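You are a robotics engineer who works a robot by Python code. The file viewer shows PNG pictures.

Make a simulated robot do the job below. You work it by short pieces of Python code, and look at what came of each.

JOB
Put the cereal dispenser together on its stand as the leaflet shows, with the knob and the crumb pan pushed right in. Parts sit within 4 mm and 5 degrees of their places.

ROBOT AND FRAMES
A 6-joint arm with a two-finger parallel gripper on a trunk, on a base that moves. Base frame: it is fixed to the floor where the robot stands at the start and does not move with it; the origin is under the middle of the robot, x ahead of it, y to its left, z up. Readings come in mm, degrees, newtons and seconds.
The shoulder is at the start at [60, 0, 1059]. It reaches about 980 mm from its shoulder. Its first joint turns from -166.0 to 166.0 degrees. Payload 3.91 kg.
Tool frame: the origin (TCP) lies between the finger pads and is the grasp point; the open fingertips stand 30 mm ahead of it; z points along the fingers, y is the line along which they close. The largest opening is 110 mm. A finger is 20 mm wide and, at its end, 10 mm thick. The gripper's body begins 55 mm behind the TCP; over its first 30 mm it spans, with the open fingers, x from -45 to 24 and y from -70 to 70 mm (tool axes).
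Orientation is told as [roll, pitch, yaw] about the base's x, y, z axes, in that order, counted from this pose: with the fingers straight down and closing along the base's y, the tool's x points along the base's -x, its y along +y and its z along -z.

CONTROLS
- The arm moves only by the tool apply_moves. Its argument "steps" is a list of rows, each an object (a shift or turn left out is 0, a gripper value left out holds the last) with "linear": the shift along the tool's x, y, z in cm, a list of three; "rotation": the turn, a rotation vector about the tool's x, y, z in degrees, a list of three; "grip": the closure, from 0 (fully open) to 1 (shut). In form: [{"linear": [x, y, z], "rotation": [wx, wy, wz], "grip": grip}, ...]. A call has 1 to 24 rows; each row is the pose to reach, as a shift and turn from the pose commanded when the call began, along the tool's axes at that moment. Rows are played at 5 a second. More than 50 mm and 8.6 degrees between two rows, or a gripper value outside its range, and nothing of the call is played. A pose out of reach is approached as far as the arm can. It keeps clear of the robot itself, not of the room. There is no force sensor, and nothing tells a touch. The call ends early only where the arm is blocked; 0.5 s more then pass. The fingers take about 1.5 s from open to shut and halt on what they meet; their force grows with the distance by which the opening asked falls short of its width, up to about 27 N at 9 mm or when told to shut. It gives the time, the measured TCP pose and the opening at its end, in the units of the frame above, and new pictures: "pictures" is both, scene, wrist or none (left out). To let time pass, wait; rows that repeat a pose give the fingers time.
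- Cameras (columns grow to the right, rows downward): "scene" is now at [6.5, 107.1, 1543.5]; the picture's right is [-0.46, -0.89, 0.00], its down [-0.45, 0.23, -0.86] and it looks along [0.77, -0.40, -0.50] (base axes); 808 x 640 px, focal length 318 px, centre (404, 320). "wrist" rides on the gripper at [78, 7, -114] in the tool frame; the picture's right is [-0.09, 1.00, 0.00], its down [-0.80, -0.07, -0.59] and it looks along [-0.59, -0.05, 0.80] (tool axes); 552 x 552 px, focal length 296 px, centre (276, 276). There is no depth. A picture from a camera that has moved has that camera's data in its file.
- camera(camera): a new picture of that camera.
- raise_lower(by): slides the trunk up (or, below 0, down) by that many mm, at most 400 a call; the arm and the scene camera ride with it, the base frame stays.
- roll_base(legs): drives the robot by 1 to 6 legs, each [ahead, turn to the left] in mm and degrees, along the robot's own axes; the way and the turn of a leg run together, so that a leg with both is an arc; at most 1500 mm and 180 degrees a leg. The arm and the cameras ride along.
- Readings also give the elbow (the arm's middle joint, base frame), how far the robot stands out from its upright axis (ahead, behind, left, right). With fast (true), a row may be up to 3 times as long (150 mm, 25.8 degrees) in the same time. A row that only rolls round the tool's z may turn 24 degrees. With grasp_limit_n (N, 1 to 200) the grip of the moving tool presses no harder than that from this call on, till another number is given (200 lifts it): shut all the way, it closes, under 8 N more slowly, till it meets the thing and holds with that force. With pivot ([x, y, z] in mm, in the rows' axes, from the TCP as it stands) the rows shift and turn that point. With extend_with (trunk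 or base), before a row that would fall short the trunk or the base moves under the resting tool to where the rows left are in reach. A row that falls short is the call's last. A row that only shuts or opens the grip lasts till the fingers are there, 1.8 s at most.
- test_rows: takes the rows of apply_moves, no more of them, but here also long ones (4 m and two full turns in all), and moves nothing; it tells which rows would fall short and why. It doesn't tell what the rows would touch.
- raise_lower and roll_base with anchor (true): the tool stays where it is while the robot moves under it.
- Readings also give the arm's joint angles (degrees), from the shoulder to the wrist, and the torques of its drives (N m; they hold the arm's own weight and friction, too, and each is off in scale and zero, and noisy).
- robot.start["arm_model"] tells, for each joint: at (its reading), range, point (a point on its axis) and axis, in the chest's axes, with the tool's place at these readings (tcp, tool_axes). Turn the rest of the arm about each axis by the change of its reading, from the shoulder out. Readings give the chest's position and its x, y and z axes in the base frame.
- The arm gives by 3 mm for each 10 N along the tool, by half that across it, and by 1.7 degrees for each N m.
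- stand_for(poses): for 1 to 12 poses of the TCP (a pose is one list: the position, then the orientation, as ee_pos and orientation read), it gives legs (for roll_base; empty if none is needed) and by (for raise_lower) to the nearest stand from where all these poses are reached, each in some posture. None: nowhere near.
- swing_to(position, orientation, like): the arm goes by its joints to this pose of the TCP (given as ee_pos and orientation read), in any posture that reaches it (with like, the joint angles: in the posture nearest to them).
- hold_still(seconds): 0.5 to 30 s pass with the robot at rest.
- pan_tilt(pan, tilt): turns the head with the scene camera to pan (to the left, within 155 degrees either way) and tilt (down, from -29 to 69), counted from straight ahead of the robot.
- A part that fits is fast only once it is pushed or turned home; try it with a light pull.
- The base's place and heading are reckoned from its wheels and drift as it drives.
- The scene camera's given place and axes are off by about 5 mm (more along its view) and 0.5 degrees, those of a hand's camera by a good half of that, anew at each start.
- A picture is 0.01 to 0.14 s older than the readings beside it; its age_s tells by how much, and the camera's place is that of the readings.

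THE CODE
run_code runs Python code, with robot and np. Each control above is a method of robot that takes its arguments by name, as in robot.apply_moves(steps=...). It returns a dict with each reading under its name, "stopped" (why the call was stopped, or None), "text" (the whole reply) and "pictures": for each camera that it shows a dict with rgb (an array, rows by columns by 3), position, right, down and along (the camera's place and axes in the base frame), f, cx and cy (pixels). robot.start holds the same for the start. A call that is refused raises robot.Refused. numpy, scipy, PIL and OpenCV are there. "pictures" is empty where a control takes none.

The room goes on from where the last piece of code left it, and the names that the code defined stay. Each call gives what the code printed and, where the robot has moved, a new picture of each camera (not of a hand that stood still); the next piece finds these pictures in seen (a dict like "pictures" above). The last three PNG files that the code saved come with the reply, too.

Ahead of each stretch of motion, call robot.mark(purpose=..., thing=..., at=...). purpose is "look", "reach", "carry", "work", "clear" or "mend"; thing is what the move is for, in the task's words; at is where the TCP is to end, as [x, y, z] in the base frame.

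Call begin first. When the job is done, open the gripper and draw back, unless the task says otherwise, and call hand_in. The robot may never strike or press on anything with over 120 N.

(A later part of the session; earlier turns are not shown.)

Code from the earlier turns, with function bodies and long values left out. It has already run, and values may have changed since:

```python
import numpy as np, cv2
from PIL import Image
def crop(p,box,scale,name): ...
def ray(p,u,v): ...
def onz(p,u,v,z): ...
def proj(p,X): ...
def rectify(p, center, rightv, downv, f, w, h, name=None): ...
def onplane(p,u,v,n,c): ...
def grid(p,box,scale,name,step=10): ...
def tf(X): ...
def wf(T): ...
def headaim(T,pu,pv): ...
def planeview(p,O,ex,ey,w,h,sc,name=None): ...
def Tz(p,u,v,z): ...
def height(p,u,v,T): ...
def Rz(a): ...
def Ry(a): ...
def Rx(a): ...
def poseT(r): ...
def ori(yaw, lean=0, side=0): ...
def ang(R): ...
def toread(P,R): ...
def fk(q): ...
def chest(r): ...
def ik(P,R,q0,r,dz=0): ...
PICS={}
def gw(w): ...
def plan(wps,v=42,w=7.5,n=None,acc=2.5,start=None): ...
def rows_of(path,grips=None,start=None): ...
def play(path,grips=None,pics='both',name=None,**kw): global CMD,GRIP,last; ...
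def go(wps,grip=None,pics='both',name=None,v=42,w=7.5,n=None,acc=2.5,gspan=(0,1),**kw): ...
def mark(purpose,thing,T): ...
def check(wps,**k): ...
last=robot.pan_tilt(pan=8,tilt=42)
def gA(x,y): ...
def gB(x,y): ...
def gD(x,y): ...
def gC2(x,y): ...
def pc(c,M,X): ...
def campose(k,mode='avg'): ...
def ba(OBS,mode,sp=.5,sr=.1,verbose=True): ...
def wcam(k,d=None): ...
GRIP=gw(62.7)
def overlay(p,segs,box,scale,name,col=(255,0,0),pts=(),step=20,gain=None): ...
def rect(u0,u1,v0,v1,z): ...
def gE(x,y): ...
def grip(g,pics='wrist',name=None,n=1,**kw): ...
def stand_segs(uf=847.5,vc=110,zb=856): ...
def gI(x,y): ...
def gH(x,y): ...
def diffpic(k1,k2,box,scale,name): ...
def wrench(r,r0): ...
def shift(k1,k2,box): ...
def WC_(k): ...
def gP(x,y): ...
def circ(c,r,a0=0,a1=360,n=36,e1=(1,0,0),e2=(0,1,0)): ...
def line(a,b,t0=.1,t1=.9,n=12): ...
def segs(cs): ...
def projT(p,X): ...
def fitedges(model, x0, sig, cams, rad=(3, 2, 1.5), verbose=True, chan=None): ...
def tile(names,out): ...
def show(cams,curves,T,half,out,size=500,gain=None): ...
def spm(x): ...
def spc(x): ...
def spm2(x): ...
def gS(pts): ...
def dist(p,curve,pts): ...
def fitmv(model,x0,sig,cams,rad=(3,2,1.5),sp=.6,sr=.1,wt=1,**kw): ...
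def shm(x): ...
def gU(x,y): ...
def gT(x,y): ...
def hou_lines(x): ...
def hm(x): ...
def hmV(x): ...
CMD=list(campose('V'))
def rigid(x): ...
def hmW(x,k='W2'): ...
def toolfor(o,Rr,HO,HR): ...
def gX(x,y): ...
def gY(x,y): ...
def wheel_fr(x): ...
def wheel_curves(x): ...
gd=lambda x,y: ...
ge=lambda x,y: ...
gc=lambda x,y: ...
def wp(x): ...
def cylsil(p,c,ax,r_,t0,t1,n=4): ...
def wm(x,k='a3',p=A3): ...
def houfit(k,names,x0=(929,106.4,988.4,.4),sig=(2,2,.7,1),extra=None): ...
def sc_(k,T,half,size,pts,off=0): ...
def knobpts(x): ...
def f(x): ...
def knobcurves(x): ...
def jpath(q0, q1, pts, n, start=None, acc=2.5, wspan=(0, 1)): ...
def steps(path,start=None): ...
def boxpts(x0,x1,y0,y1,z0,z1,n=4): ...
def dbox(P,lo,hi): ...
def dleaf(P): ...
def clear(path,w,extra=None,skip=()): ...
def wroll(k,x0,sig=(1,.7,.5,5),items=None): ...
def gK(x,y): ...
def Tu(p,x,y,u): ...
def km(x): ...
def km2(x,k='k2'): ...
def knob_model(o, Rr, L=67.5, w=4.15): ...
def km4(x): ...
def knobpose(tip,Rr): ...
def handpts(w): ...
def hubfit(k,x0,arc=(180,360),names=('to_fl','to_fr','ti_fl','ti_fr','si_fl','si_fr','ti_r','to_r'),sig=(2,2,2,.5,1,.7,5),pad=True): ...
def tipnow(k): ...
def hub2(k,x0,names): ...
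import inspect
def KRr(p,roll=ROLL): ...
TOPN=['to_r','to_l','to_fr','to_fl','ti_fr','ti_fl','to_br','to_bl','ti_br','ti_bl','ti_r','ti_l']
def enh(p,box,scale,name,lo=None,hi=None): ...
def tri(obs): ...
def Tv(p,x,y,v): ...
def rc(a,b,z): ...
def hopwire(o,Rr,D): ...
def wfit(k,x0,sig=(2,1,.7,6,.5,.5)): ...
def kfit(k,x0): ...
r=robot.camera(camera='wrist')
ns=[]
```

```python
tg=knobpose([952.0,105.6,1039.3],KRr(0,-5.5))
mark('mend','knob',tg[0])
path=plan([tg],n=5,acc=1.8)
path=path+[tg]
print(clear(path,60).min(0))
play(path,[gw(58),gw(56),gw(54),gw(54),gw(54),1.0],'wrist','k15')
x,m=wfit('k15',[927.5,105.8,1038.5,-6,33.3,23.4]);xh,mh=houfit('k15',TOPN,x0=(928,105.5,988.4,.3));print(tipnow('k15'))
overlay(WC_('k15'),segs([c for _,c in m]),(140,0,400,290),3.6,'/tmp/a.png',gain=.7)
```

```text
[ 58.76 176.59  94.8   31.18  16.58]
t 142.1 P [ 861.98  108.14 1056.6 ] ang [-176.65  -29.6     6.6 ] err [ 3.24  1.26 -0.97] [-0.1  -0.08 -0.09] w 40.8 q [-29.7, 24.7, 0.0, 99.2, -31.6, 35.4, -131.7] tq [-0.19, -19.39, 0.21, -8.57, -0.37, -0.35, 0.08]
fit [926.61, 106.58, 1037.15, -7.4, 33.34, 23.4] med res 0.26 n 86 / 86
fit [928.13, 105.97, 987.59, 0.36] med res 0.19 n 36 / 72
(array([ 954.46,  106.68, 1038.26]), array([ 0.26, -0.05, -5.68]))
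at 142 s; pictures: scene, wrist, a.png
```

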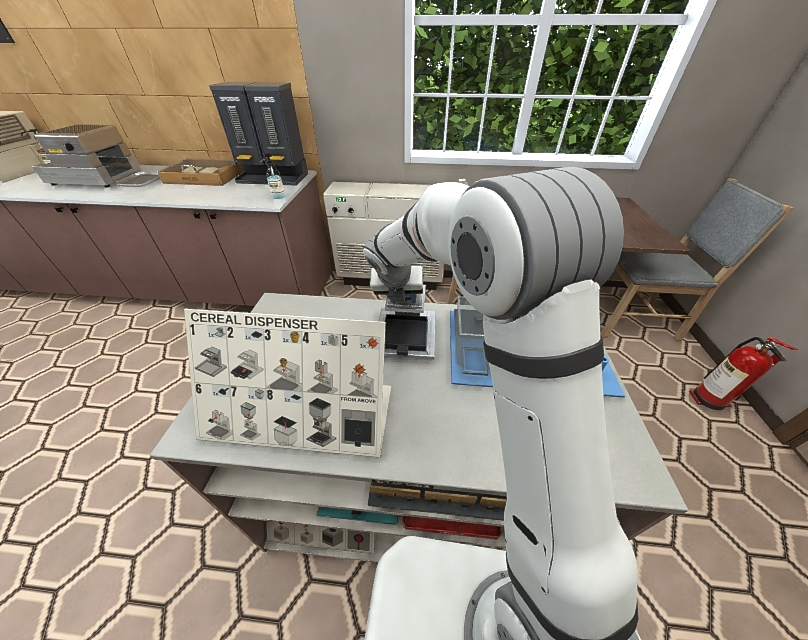

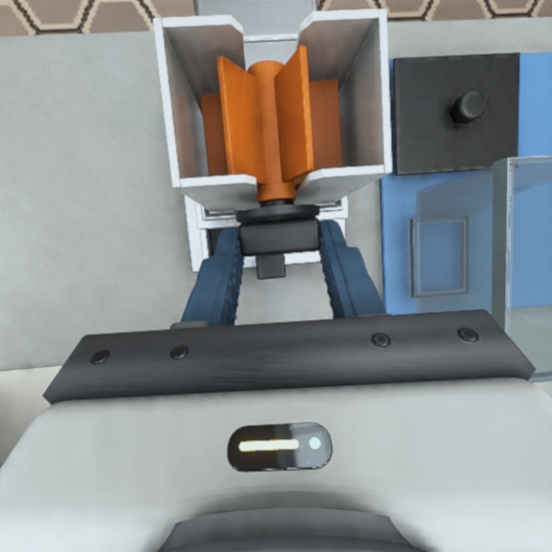

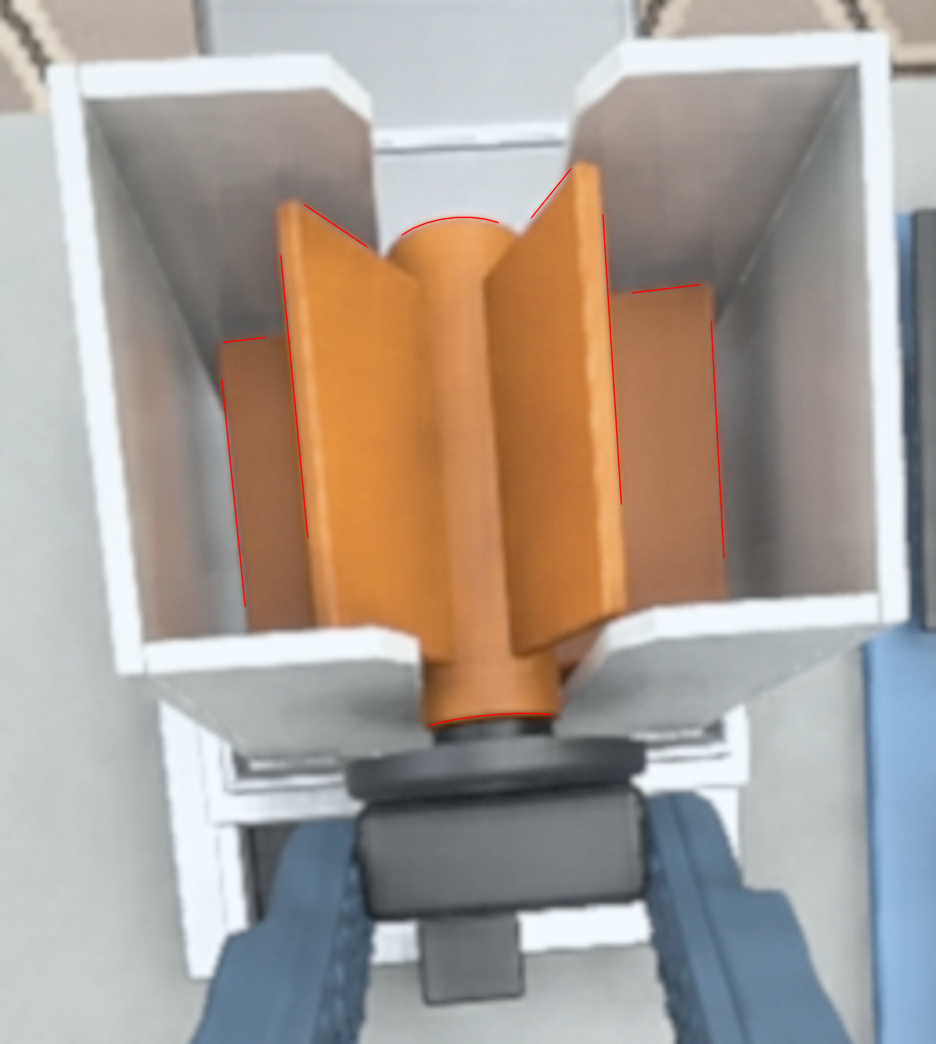

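```python
path=[knobpose([952.8,105.7,1040.0],KRr(0,-4)),knobpose([953.8,105.9,1040.3],KRr(0,-2)),knobpose([954.4,106.1,1040.0],KRr(0,-.5)),knobpose([954.6,106.3,1039.2],KRr(0,0)),knobpose([954.6,106.3,1038.8],KRr(0,0))]
play(path,None,'wrist','k16')
x,m=wfit('k16',[927.5,107,1038.,-1.5,33.3,23.4]);xh,mh=houfit('k16',TOPN,x0=(928,106.5,988.4,.3));print(tipnow('k16'),wrench(PICS['k16']['r'],PICS['k15']['r']))
overlay(WC_('k16'),segs([c for _,c in m]),(140,0,400,290),3.6,'/tmp/a.png',gain=.7)
```

```text
t 143.2 P [ 862.46  105.77 1058.2 ] ang [-179.65  -29.7     0.6 ] err [ 1.11 -0.05  1.04] [-0.39 -0.03 -0.12] w 40.8 q [-27.8, 23.8, 0.0, 100.4, -24.9, 31.2, -136.2] tq [-0.53, -19.39, 0.55, -8.04, -0.3, -0.57, 0.05]
fit [928.21, 105.75, 1039.16, -1.09, 33.35, 23.46] med res 0.29 n 86 / 86
fit [927.26, 105.95, 989.03, 0.3] med res 0.2 n 72 / 72
(array([ 956.34,  105.73, 1040.37]), array([ 0.16, -0.05, -0.43])) ('F', [0.8, -0.1, 0.8], 'M', [-0.21, 0.24, -0.16])
at 143 s; pictures: scene, wrist, a.png
```

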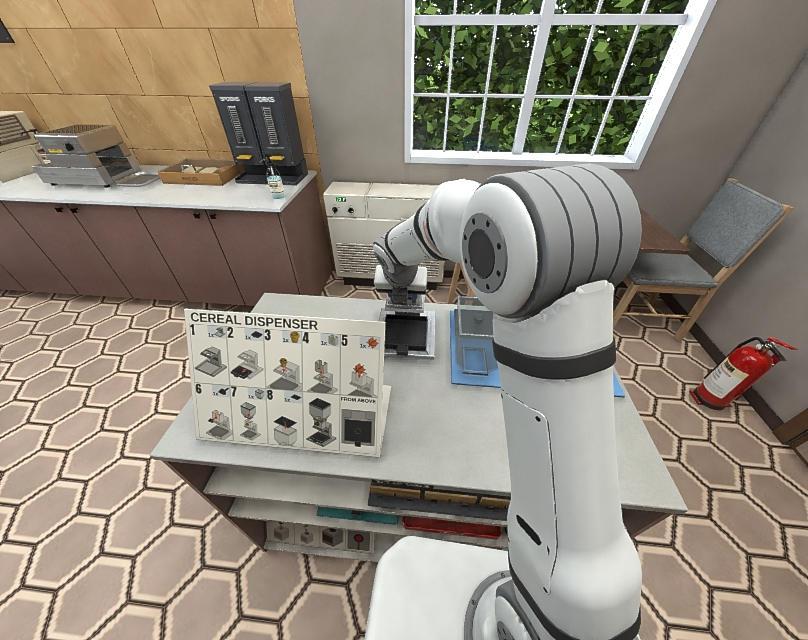

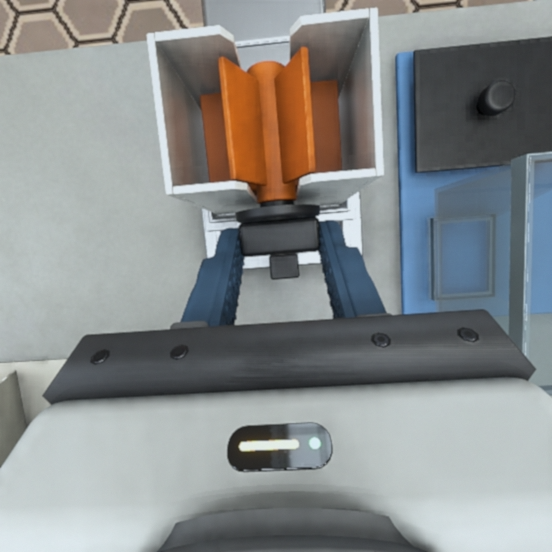

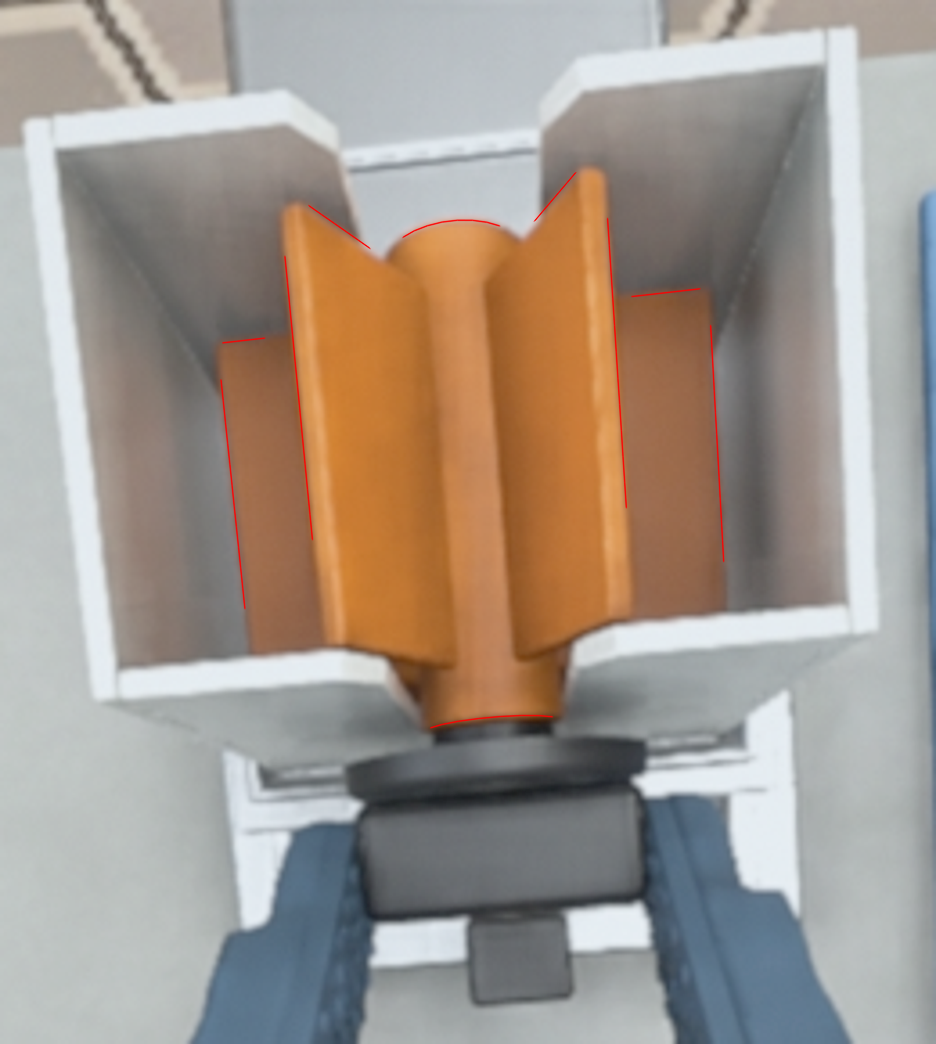

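```python
path=[knobpose([954.4,107.2,1038.5],KRr(0,0)),knobpose([954.2,107.9,1038.0],KRr(0,0))]
play(path,None,'wrist','k17')
x,m=wfit('k17',[927.5,107,1038.,-1.5,33.3,23.4]);xh,mh=houfit('k17',TOPN,x0=(928,106.5,988.4,.3));print(tipnow('k17'),wrench(PICS['k17']['r'],PICS['k16']['r']))
overlay(WC_('k17'),segs([c for _,c in m]),(140,0,400,290),3.6,'/tmp/a.png',gain=.7)
```

```text
t 143.9 P [ 862.39  107.54 1057.  ] ang [179.85 -29.7    0.  ] err [1.44 0.12 0.64] [ 0.13 -0.02 -0.32] w 40.8 q [-27.9, 23.7, 0.0, 100.5, -24.6, 30.9, -136.1] tq [-0.75, -19.26, 0.67, -8.52, -0.07, -0.45, -0.08]
fit [927.99, 107.71, 1037.81, -0.4, 33.33, 23.42] med res 0.26 n 86 / 86
fit [927.29, 106.96, 987.68, 0.18] med res 0.2 n 72 / 72
(array([ 955.83,  108.03, 1038.52]), array([ 0.04, -0.  ,  0.08])) ('F', [-0.6, -0.4, -0.9], 'M', [-0.14, -0.62, -0.2])
at 144 s; pictures: scene, wrist, a.png
```

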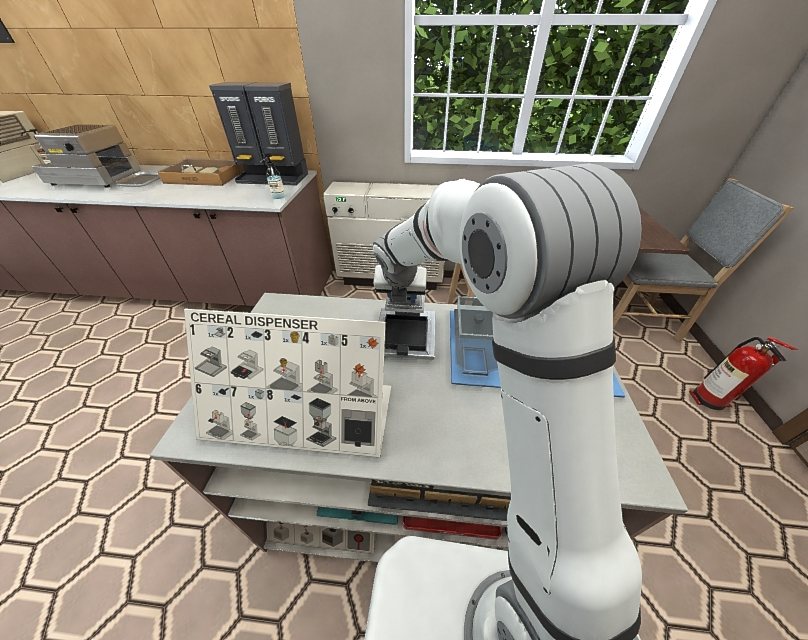

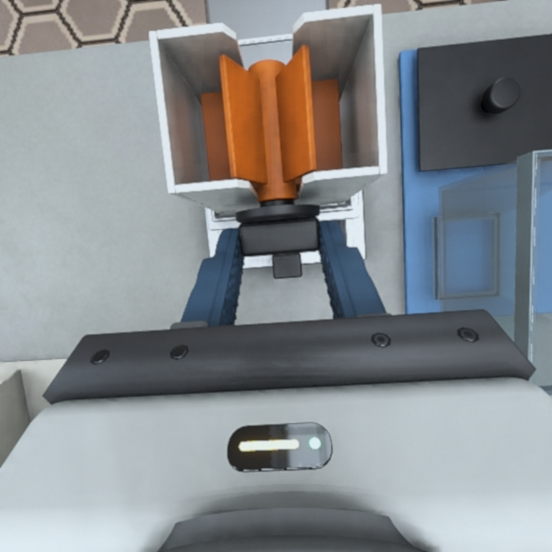

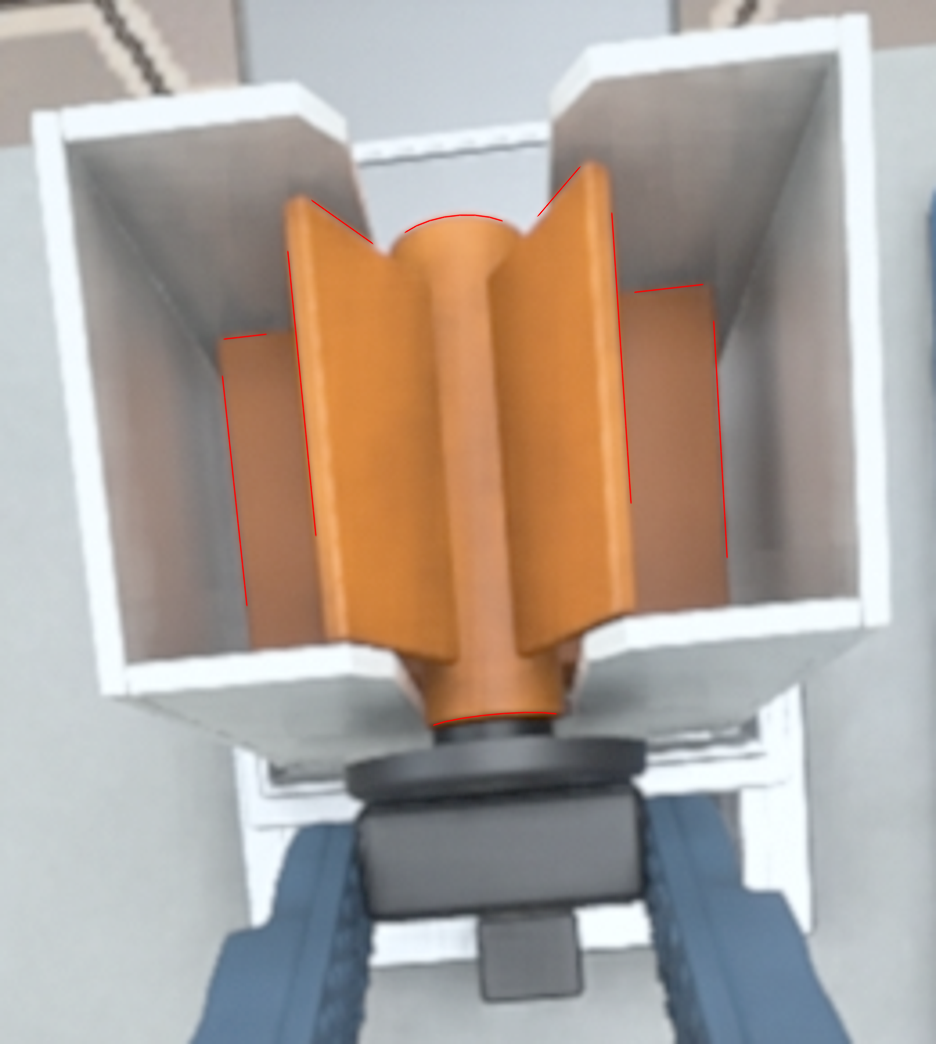

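```python
P0,R0_=CMD
mark('clear','knob',P0-R0_[:,2]*42+np.array([0,0,4]))
play([(P0,R0_)]*4,[gw(36),gw(42),gw(48),gw(54)],'wrist','k18')
x,m=wfit('k18',[927.5,107.3,1038.,-1,33.3,23.4]);xh,mh=houfit('k18',TOPN,x0=(927.5,106.9,988.,.3))
overlay(WC_('k18'),segs([c for _,c in m]),(140,0,400,290),3.6,'/tmp/a.png',gain=.7)
```

```text
t 145.5 P [ 862.74  107.76 1057.1 ] ang [179.85 -29.6    0.  ] err [1.79 0.35 0.74] [ 0.13  0.08 -0.32] w 54.1 q [-27.9, 23.8, 0.0, 100.4, -24.5, 31.0, -136.1] tq [-0.62, -19.29, 0.76, -8.71, -0.24, -0.45, 0.0]
fit [928.27, 107.68, 1037.27, -0.29, 33.39, 23.41] med res 0.29 n 84 / 86
fit [927.36, 106.9, 987.64, 0.2] med res 0.2 n 72 / 72
at 146 s; pictures: scene, wrist, a.png
```

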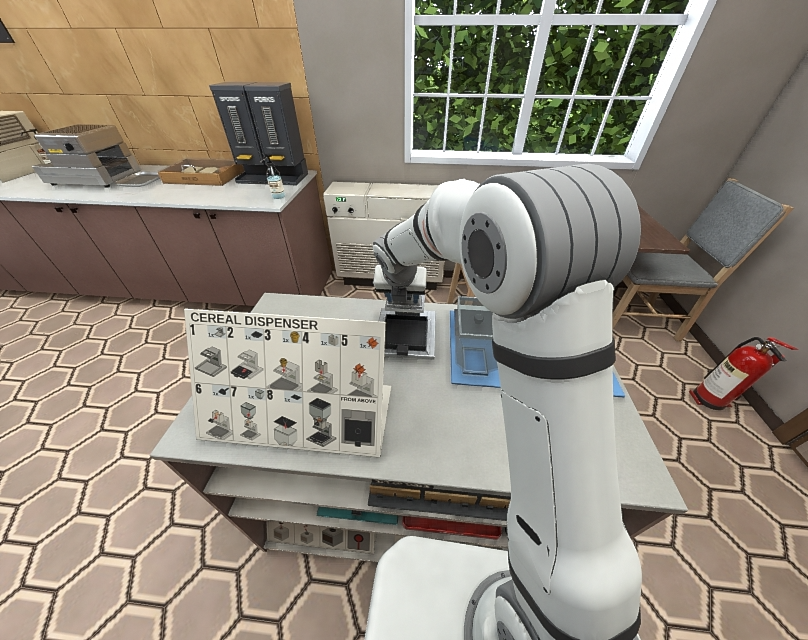

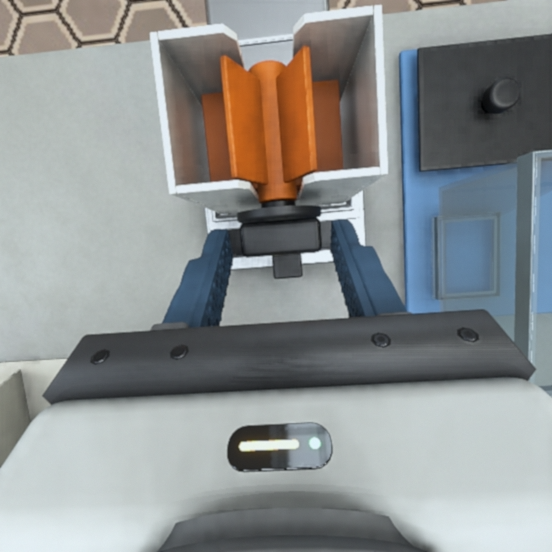

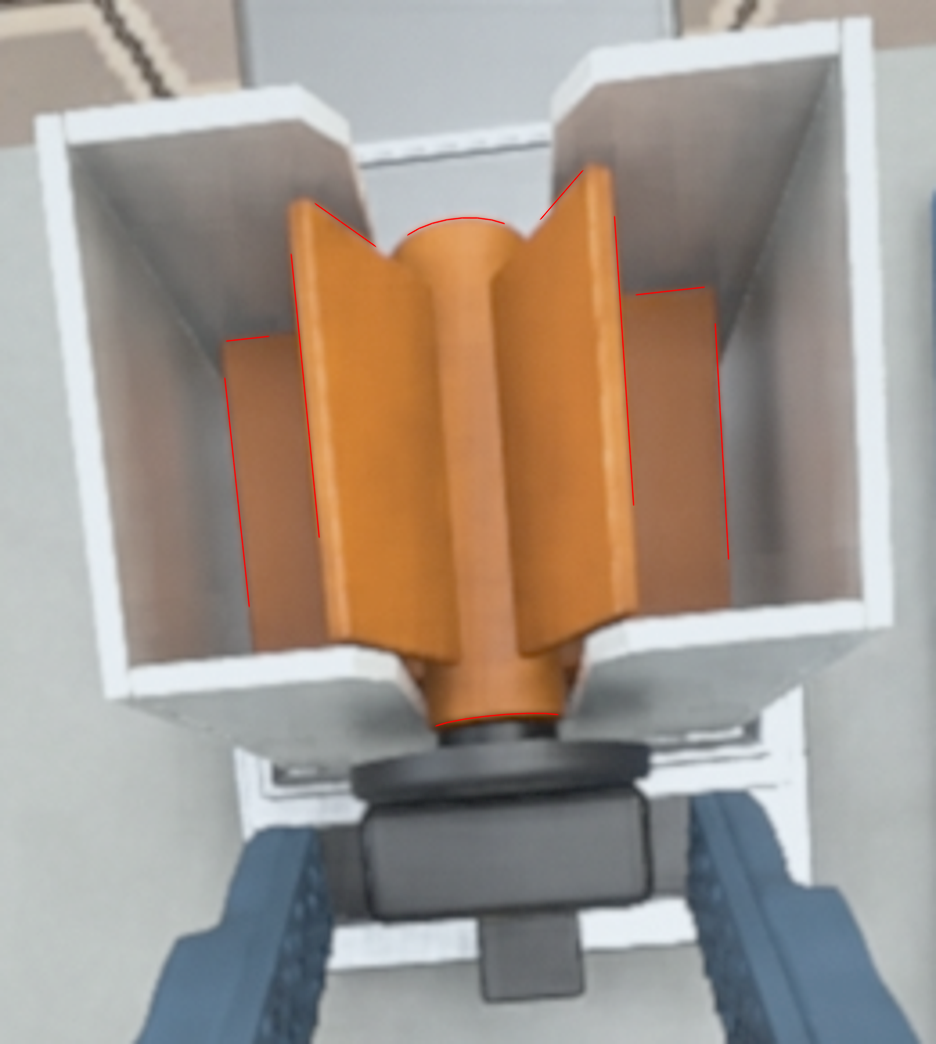

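```python
def gapfit(k,u0,v0,z0):
    p=WC_(k)
    def m(x):
        return [(k,circ([x[0],x[2],z0],9.75,60,120,8,(0,1,0),(0,0,1))),(k,circ([x[1],x[2],z0],21.3,30,150,16,(0,1,0),(0,0,1)))]
    x=fitedges(m,[u0,u0-4,v0],[3,3,1],{k:p},rad=(2.5,2,1.5),verbose=False);return x,m(x)
ns=[]
for k,u0,v0,z0 in [('k11',899.6,106.7,1037.8),('k12',900,106.2,1037.6),('k13',896.3,106.35,1038.2),('k14',896.6,105.2,1038.2),('k15',895.8,106.6,1037.2),('k16',897.4,105.75,1039.2),('k18',897.5,107.7,1037.3)]:
    x,m=gapfit(k,u0,v0,z0);print(k,x,x[0]-x[1])
    if k in('k12','k14','k15','k18'):
        q=projT(WC_(k),[[u0,v0,z0]])[0].astype(int);p=dict(WC_(k));overlay(p,segs([c for _,c in m])[::2],(q[0]-45,q[1]-25,q[0]+45,q[1]+55),8,'/tmp/_%s.bmp'%k,gain=.55);ns.append(np.array(Image.open('/tmp/_%s.bmp'%k)))
Image.fromarray(np.vstack([np.hstack(ns[:2]),np.hstack(ns[2:])])).save('/tmp/a.png')
```

```text
k11 [899.73 895.76 106.67] 3.9677937321316676
k12 [900.49 896.16 105.57] 4.331013214837981
k13 [896.38 892.31 105.95] 4.0640650214380685
k14 [896.75 892.22 104.74] 4.526206474427795
k15 [895.84 891.04 106.17] 4.80013192311776
k16 [897.37 892.94 105.34] 4.428784813345942
k18 [897.47 892.42 108.11] 5.049786509985438
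at 146 s; pictures: a.png
```

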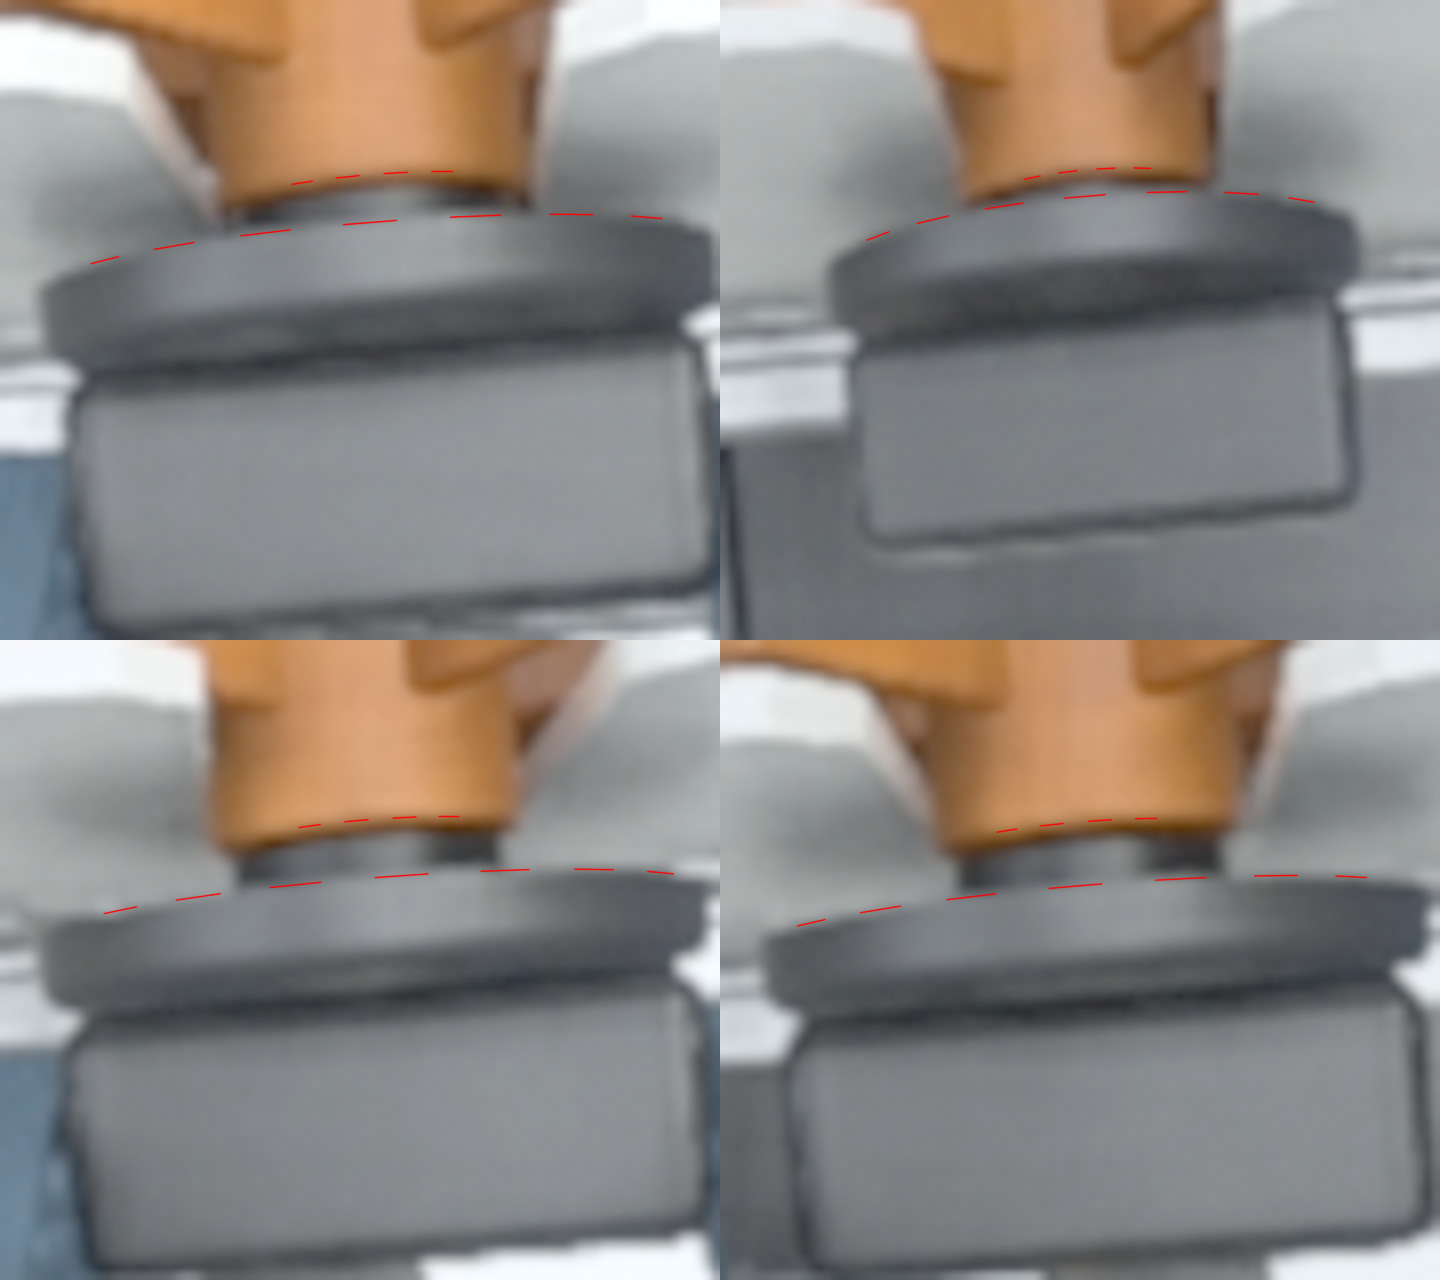

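```python
P0,R0_=CMD
Pb=P0-R0_[:,2]*44+np.array([0,0,5])
p1=plan([(Pb,R0_)],n=4,acc=1.5)
wps=[(np.array([833,72,1118.]),ori(150,-22)),(np.array([836,10,1112.]),ori(85,-8)),(np.array([844,-34.9,1080.]),ori(3,0))]
p2=plan(wps,v=42,w=11.5,start=p1[-1])
print(len(p2),steps(p2,p1[-1]).max(0));print(clear(p2,54).round(0).T)
q=last['joint angles']
for p_,R_ in p1+p2: q,e=ik(p_,R_,q,last);print(q.round(0),e,end=';')
```

```text
19 [14.28 10.9 ]
[[ 66.  72.  82.  90.  95. 102. 110. 115. 117. 120. 122. 125. 131. 138. 140. 141. 144. 147. 148.]
 [224. 229. 236. 240. 240. 238. 237. 236. 236. 235. 233. 230. 227. 222. 218. 213. 208. 205. 204.]
 [110. 106. 101.  97.  90.  84.  79.  76.  73.  71.  65.  60.  56.  51.  47.  41.  36.  32.  31.]
 [ 82.  86.  91.  93.  92.  90.  88.  87.  88.  91.  97. 102. 107. 103.  97.  90.  83.  80.  79.]
 [ 36.  35.  35.  33.  30.  28.  31.  34.  42.  54.  66.  79.  90.  91.  87.  81.  77.  75.  75.]]
[ -28.   23.    0.  101.  -25.   31. -136.] 0.0;[ -28.   21.    0.  101.  -24.   33. -137.] 0.0;[ -29.   19.    0.  101.  -23.   34. -138.] 0.0;[ -29.   19.    0.  101.  -23.   35. -138.] 0.0;[ -29.   19.    0.  101.  -23.   37. -136.] 0.0;[ -29.   19.    0.   99.  -23.   41. -130.] 0.0;[ -29.   19.    0.   97.  -23.   48. -122.] 0.0;[ -28.   20.    0.   94.  -22.   54. -114.] 0.0;[ -27.   21.    0.   92.  -21.   58. -106.] 0.0;[-25.  22.   0.  90. -19.  62. -99.] 0.0;[-24.  23.   0.  88. -17.  65. -91.] 0.0;[-22.  24.   0.  87. -14.  68. -83.] 0.0;[-20.  25.   0.  85. -11.  71. -76.] 0.0;[-19.  26.   0.  84.  -8.  73. -68.] 0.0;[-17.  26.   0.  84.  -7.  73. -59.] 0.0;[-16.  26.   0.  84.  -6.  73. -50.] 0.0;[-15.  26.   0.  85.  -5.  72. -40.] 0.0;[-14.  26.   0.  85.  -4.  71. -31.] 0.0;[-13.  26.   0.  86.  -2.  70. -21.] 0.0;[-12.  26.   0.  87.  -1.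  68. -12.] 0.0;[-11.  26.   0.  88.  -1.  67.  -2.] 0.0;[-11.  26.   0.  88.  -0.  66.   3.] 0.0;[-11.  26.   0.  89.  -0.  65.   5.] 0.0;
at 146 s; pictures: none, as the robot has not moved
```

```python
p2=plan(wps,v=42,w=8,start=p1[-1],n=24,acc=2.0);print(steps(p2,p1[-1]).max(0))
assert steps(p2,p1[-1]).max(0)[1]<8.58
play(p1,None,None)
mark('reach','hopper',[844,-34.9,1000])
play(p2,list(np.linspace(GRIP,gw(36),24)),'both','h1')
HO0=np.array([844,-93.6,847.])
cw=hopwire(HO0,Rz(0),[70.8,60.4,172.8,46.3,33.2,69,6.5,12])
overlay(WC_('h1'),segs(cw),(0,0,552,400),2.5,'/tmp/a.png')
```

```text
[11.5   8.17]
t 146.7 P [ 839.62  109.08 1100.1 ] ang [179.85 -29.7    0.  ] err [0.45 1.64 0.51] [ 0.13 -0.02 -0.32] w 54.1 q [-29.1, 18.6, 0.0, 101.1, -22.5, 35.5, -137.7] tq [0.05, -17.69, 0.5, -9.07, -0.33, -0.36, 0.06]
t 152.3 P [ 845.19  -32.61 1078.8 ] ang [ 2.85 -0.    0.  ] err [ 1.19  2.29 -1.2 ] [ 0.    0.   -0.15] w 36.1 q [-11.1, 26.1, 0.0, 88.5, 0.0, 65.4, 5.8] tq [0.04, -20.12, 0.5, -8.39, -0.04, -0.05, 0.04]
at 152 s; pictures: scene, wrist, a.png
```

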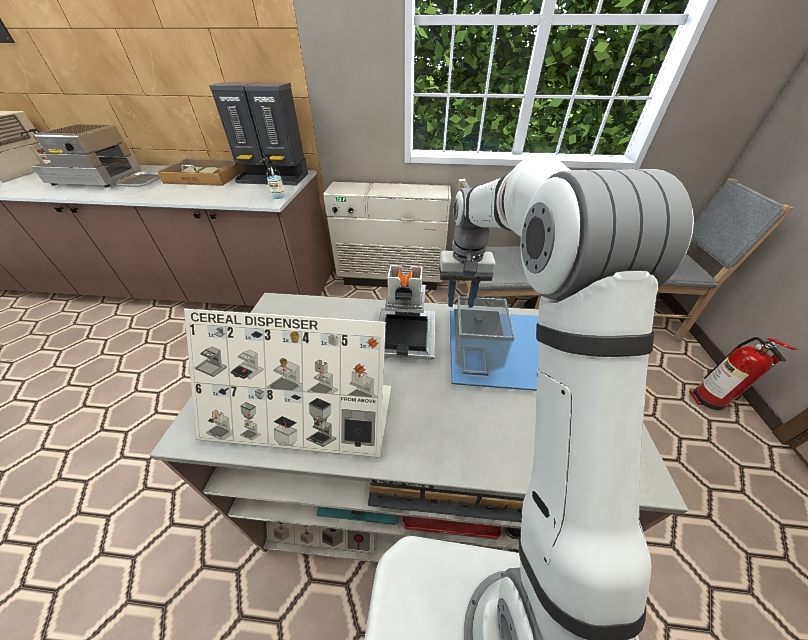

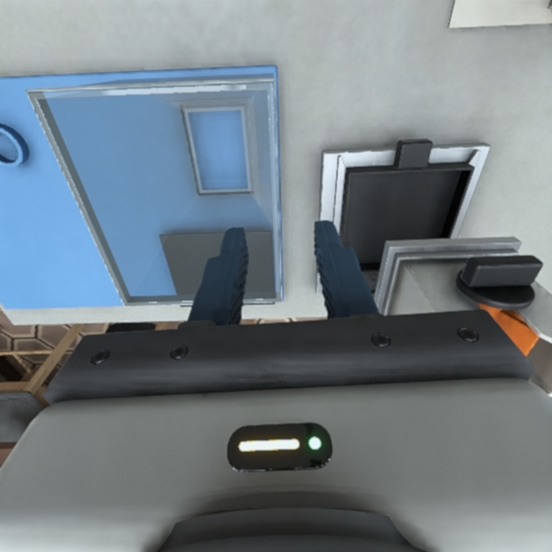

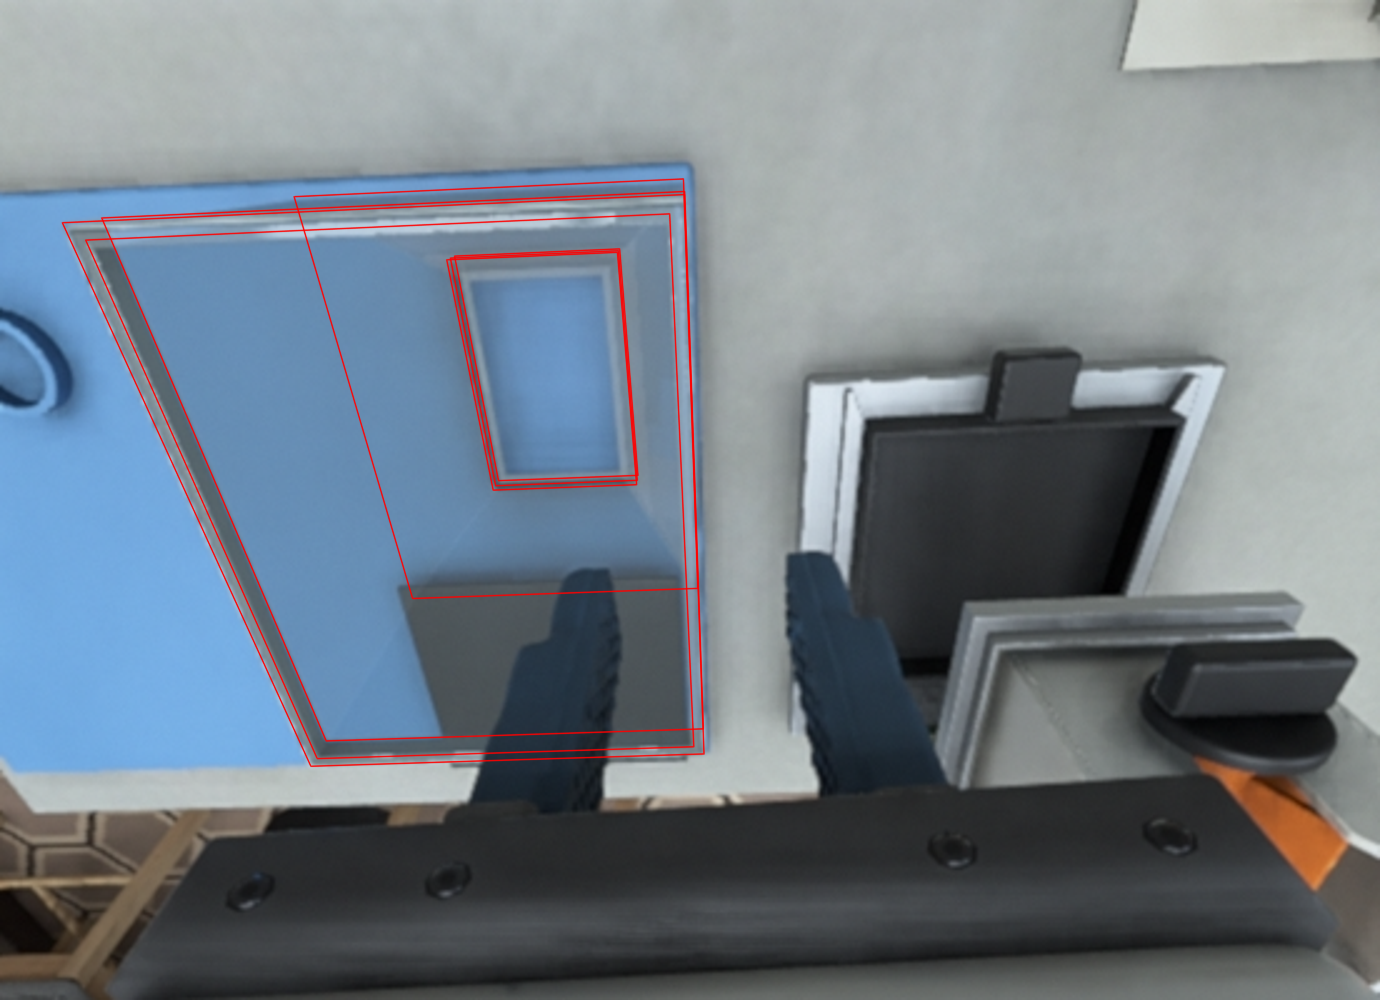

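```python
def side(a,b,z,s,t0=.12,t1=.88,n=12):
    c={'f':([-a,-b,z],[-a,b,z]),'b':([a,-b,z],[a,b,z]),'r':([-a,-b,z],[a,-b,z]),'l':([-a,b,z],[a,b,z])}[s]
    return line(c[0],c[1],t0,t1,n)
def hm(x):
    o=np.array([x[0],x[1],847.]);Rr=Rz(x[2]);A,B,H=x[3:6];T=lambda P:P@Rr.T+o;out=[]
    out+=[('h1',T(side(A,B,H,'r'))),('h1',T(side(A,B,H,'b',.03,.35,6))),('h1',T(side(A,B,H,'b',.7,.95,5))),('h1',T(side(A,B,H,'f',.02,.25,6))),('h1',T(side(A,B,H,'l')))]
    out+=[('k5',T(side(A,B,H,'r'))),('k5',T(side(A,B,H,'b',.05,.7))),('k5',T(side(A,B,H,'f',.05,.8)))]
    out+=[('k6',T(side(A,B,H,'l'))),('k6',T(side(A,B,H,'b',.35,.95))),('k6',T(side(A,B,H,'f',.35,.95)))]
    return out
cams={k:WC_(k) for k in ('h1','k5','k6')}
x,m,d=fitmv(hm,[844,-93.6,0,70.8,60.4,172.8],[2,2,1,1,1,1.5],cams,rad=(2,1.5,1.2))
enh(PICS['h1']['wrist'],(160,70,300,220),8,'/tmp/a.png')
overlay(cams['h1'],segs([c for k,c in m if k=='h1']),(0,50,320,330),4,'/tmp/b.png')
```

```text
fit [843.66, -92.94, -0.04, 70.29, 60.22, 173.37]
{'h1': [-0.16, 0.21, 0.59, 0.04, 0.04, -0.02], 'k5': [0.21, 0.03, 0.11, -0.0, -0.03, -0.01], 'k6': [-0.07, -0.18, -1.17, 0.01, 0.02, 0.03]}
at 152 s; pictures: a.png, b.png
```

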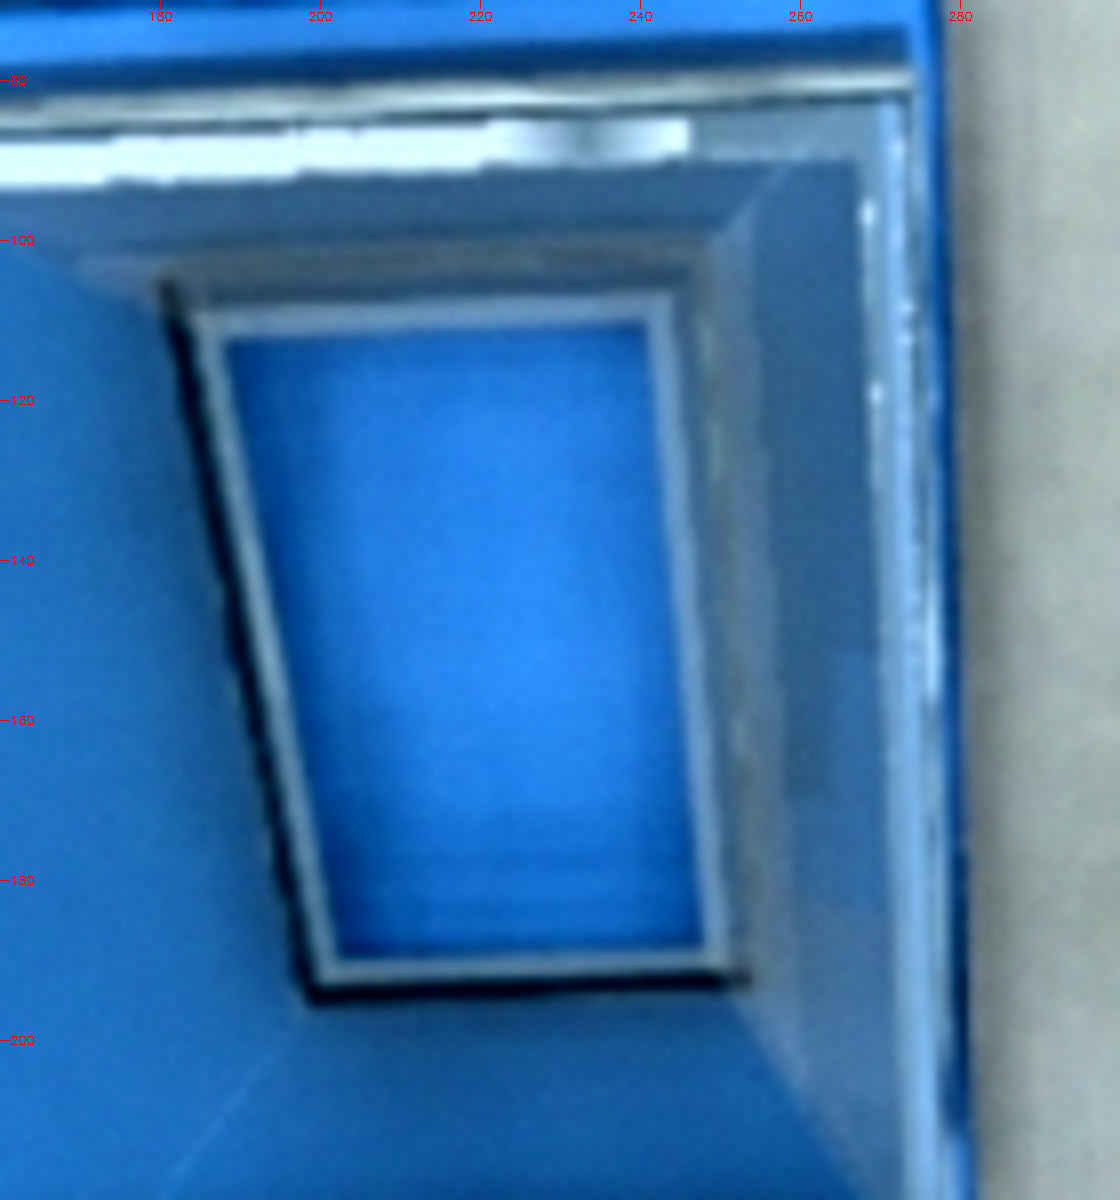

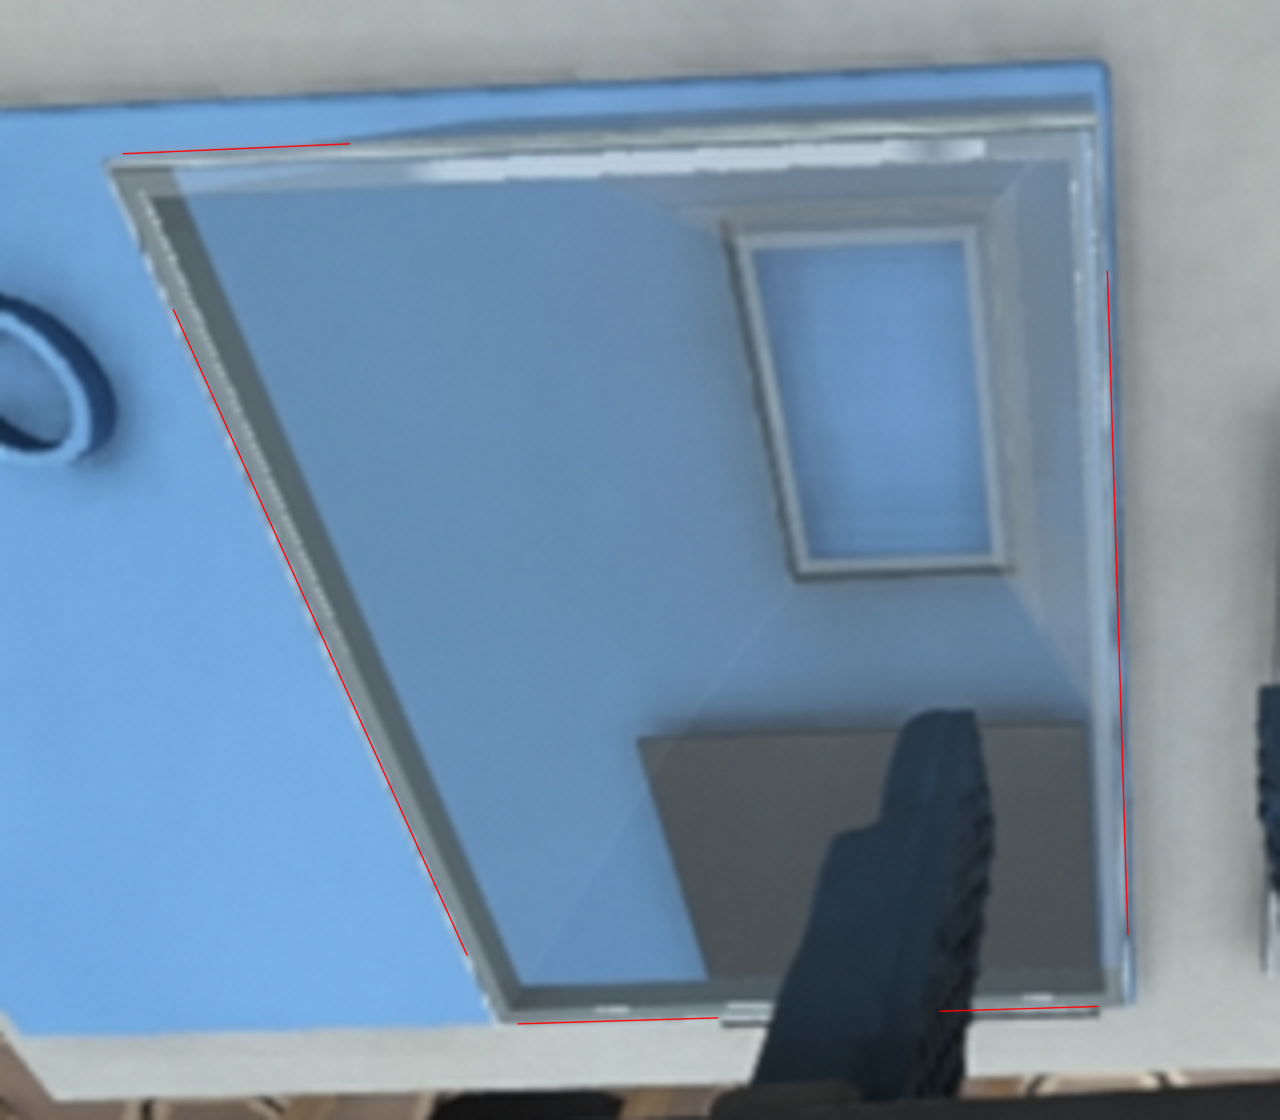

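```python
p=WC_('h1')
for xy in [(26,90),(124,306),(281.5,301.5),(274,79)]: print(Tz(p,*xy,1020))
for z in (853.5,859):
    c=np.array([Tz(p,*xy,z) for xy in [(188.3,112.5),(240.8,110.3),(248,188),(202.2,189.7)]]);print(c,c.mean(0))
c=np.array([Tz(p,*xy,859) for xy in [(184,109.3),(243.8,106.8),(250.7,190.7),(199.7,192.8)]]);print(c,c.mean(0))
print(campose('h1','cam')[0],campose('h1','ee')[0])
```

```text
[ 773.57 -153.56 1020.  ]
[ 914.1  -153.95 1020.  ]
[ 914.54  -33.28 1020.  ]
[ 773.65  -33.14 1020.  ]
[[ 805.98 -120.51  853.5 ]
 [ 806.05  -67.79  853.5 ]
 [ 885.08  -67.99  853.5 ]
 [ 885.   -121.2   853.5 ]] [845.53 -94.37 853.5 ]
[[ 805.33 -119.07  859.  ]
 [ 805.39  -67.22  859.  ]
 [ 883.13  -67.41  859.  ]
 [ 883.05 -119.76  859.  ]] [844.22 -93.36 859.  ]
[[ 802.42 -122.69  859.  ]
 [ 802.51  -63.97  859.  ]
 [ 886.38  -64.62  859.  ]
 [ 886.55 -123.29  859.  ]] [844.47 -93.64 859.  ]
[ 844.91  -32.61 1079.63] [ 845.19  -32.61 1078.8 ]
at 152 s; pictures: none, as the robot has not moved
```

```python
go([(np.array([843.3,-35.9,1045.]),ori(.6)),(np.array([843.2,-35.9,1002.]),ori(0))],grip=gw(18),gspan=(.3,1),v=22,pics='wrist',name='h2')
```

```text
t 154.2 P [ 842.66  -34.83 1002.5 ] ang [ 0.05 -0.   -0.1 ] err [-0.54  1.07  0.5 ] [-0.1  -0.    0.05] w 18.2 q [-10.9, 30.5, 0.0, 94.1, -0.1, 55.5, 8.4] tq [0.49, -21.54, 0.48, -8.14, -0.06, 0.09, 0.01]
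at 154 s; pictures: scene, wrist
```

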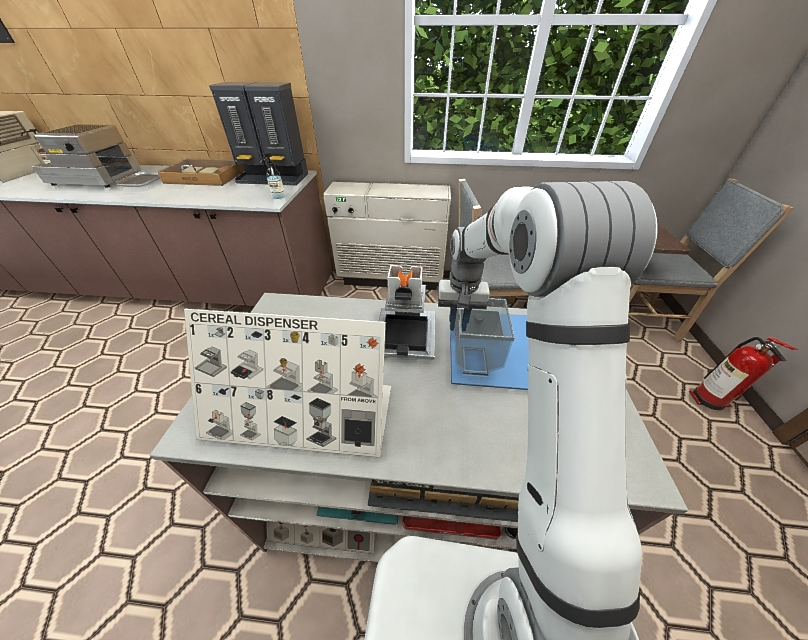

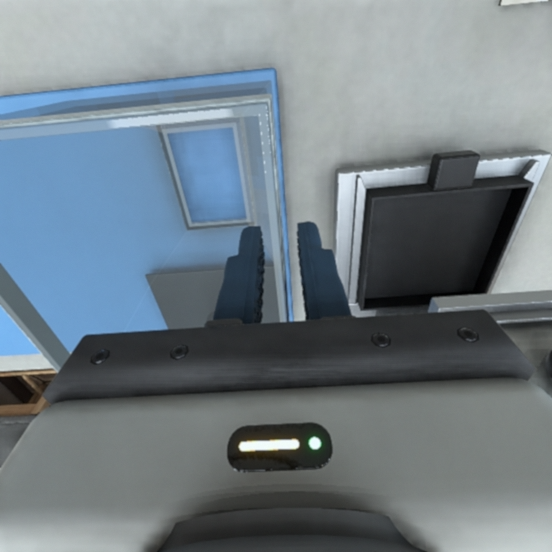

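```python
grip(1.0,'wrist','h3')
mark('carry','hopper',[868.5,105.5,1226])
go([(CMD[0]+[0,0,40],CMD[1])],n=5,acc=2,pics='wrist',name='h4')
print(wrench(PICS['h4']['r'],PICS['h2']['r']))
diffpic('h2','h3',(0,40,400,380),2.2,'/tmp/_a.bmp');diffpic('h3','h4',(0,40,400,380),2.2,'/tmp/_b.bmp');tile(['/tmp/_a.bmp','/tmp/_b.bmp'],'/tmp/a.png')
print(shift('h2','h3',(150,115,260,235)),shift('h3','h4',(150,115,260,235)))
```

```text
t 155.0 P [ 843.01  -34.93 1002.1 ] ang [-0.05 -0.   -0.1 ] err [-0.19  0.97  0.1 ] [-0.1   0.   -0.05] w 2.8 q [-10.8, 30.5, 0.0, 94.1, 0.0, 55.4, 8.4] tq [-0.34, -21.48, 0.59, -7.54, -0.09, -0.13, 0.04]
t 156.5 P [ 845.35  -35.3  1041.4 ] ang [ 0.05 -0.    0.1 ] err [ 2.15  0.6  -0.6 ] [0.1  0.   0.05] w 2.8 q [-10.7, 28.1, 0.0, 91.5, 0.1, 60.4, 8.2] tq [0.08, -22.04, 0.71, -9.74, -0.17, 0.0, 0.0]
('F', [-2.5, -1.0, -2.2], 'M', [0.3, -0.38, -0.01])
[0.12, -0.44] [0.22, -0.19]
at 156 s; pictures: scene, wrist, a.png
```

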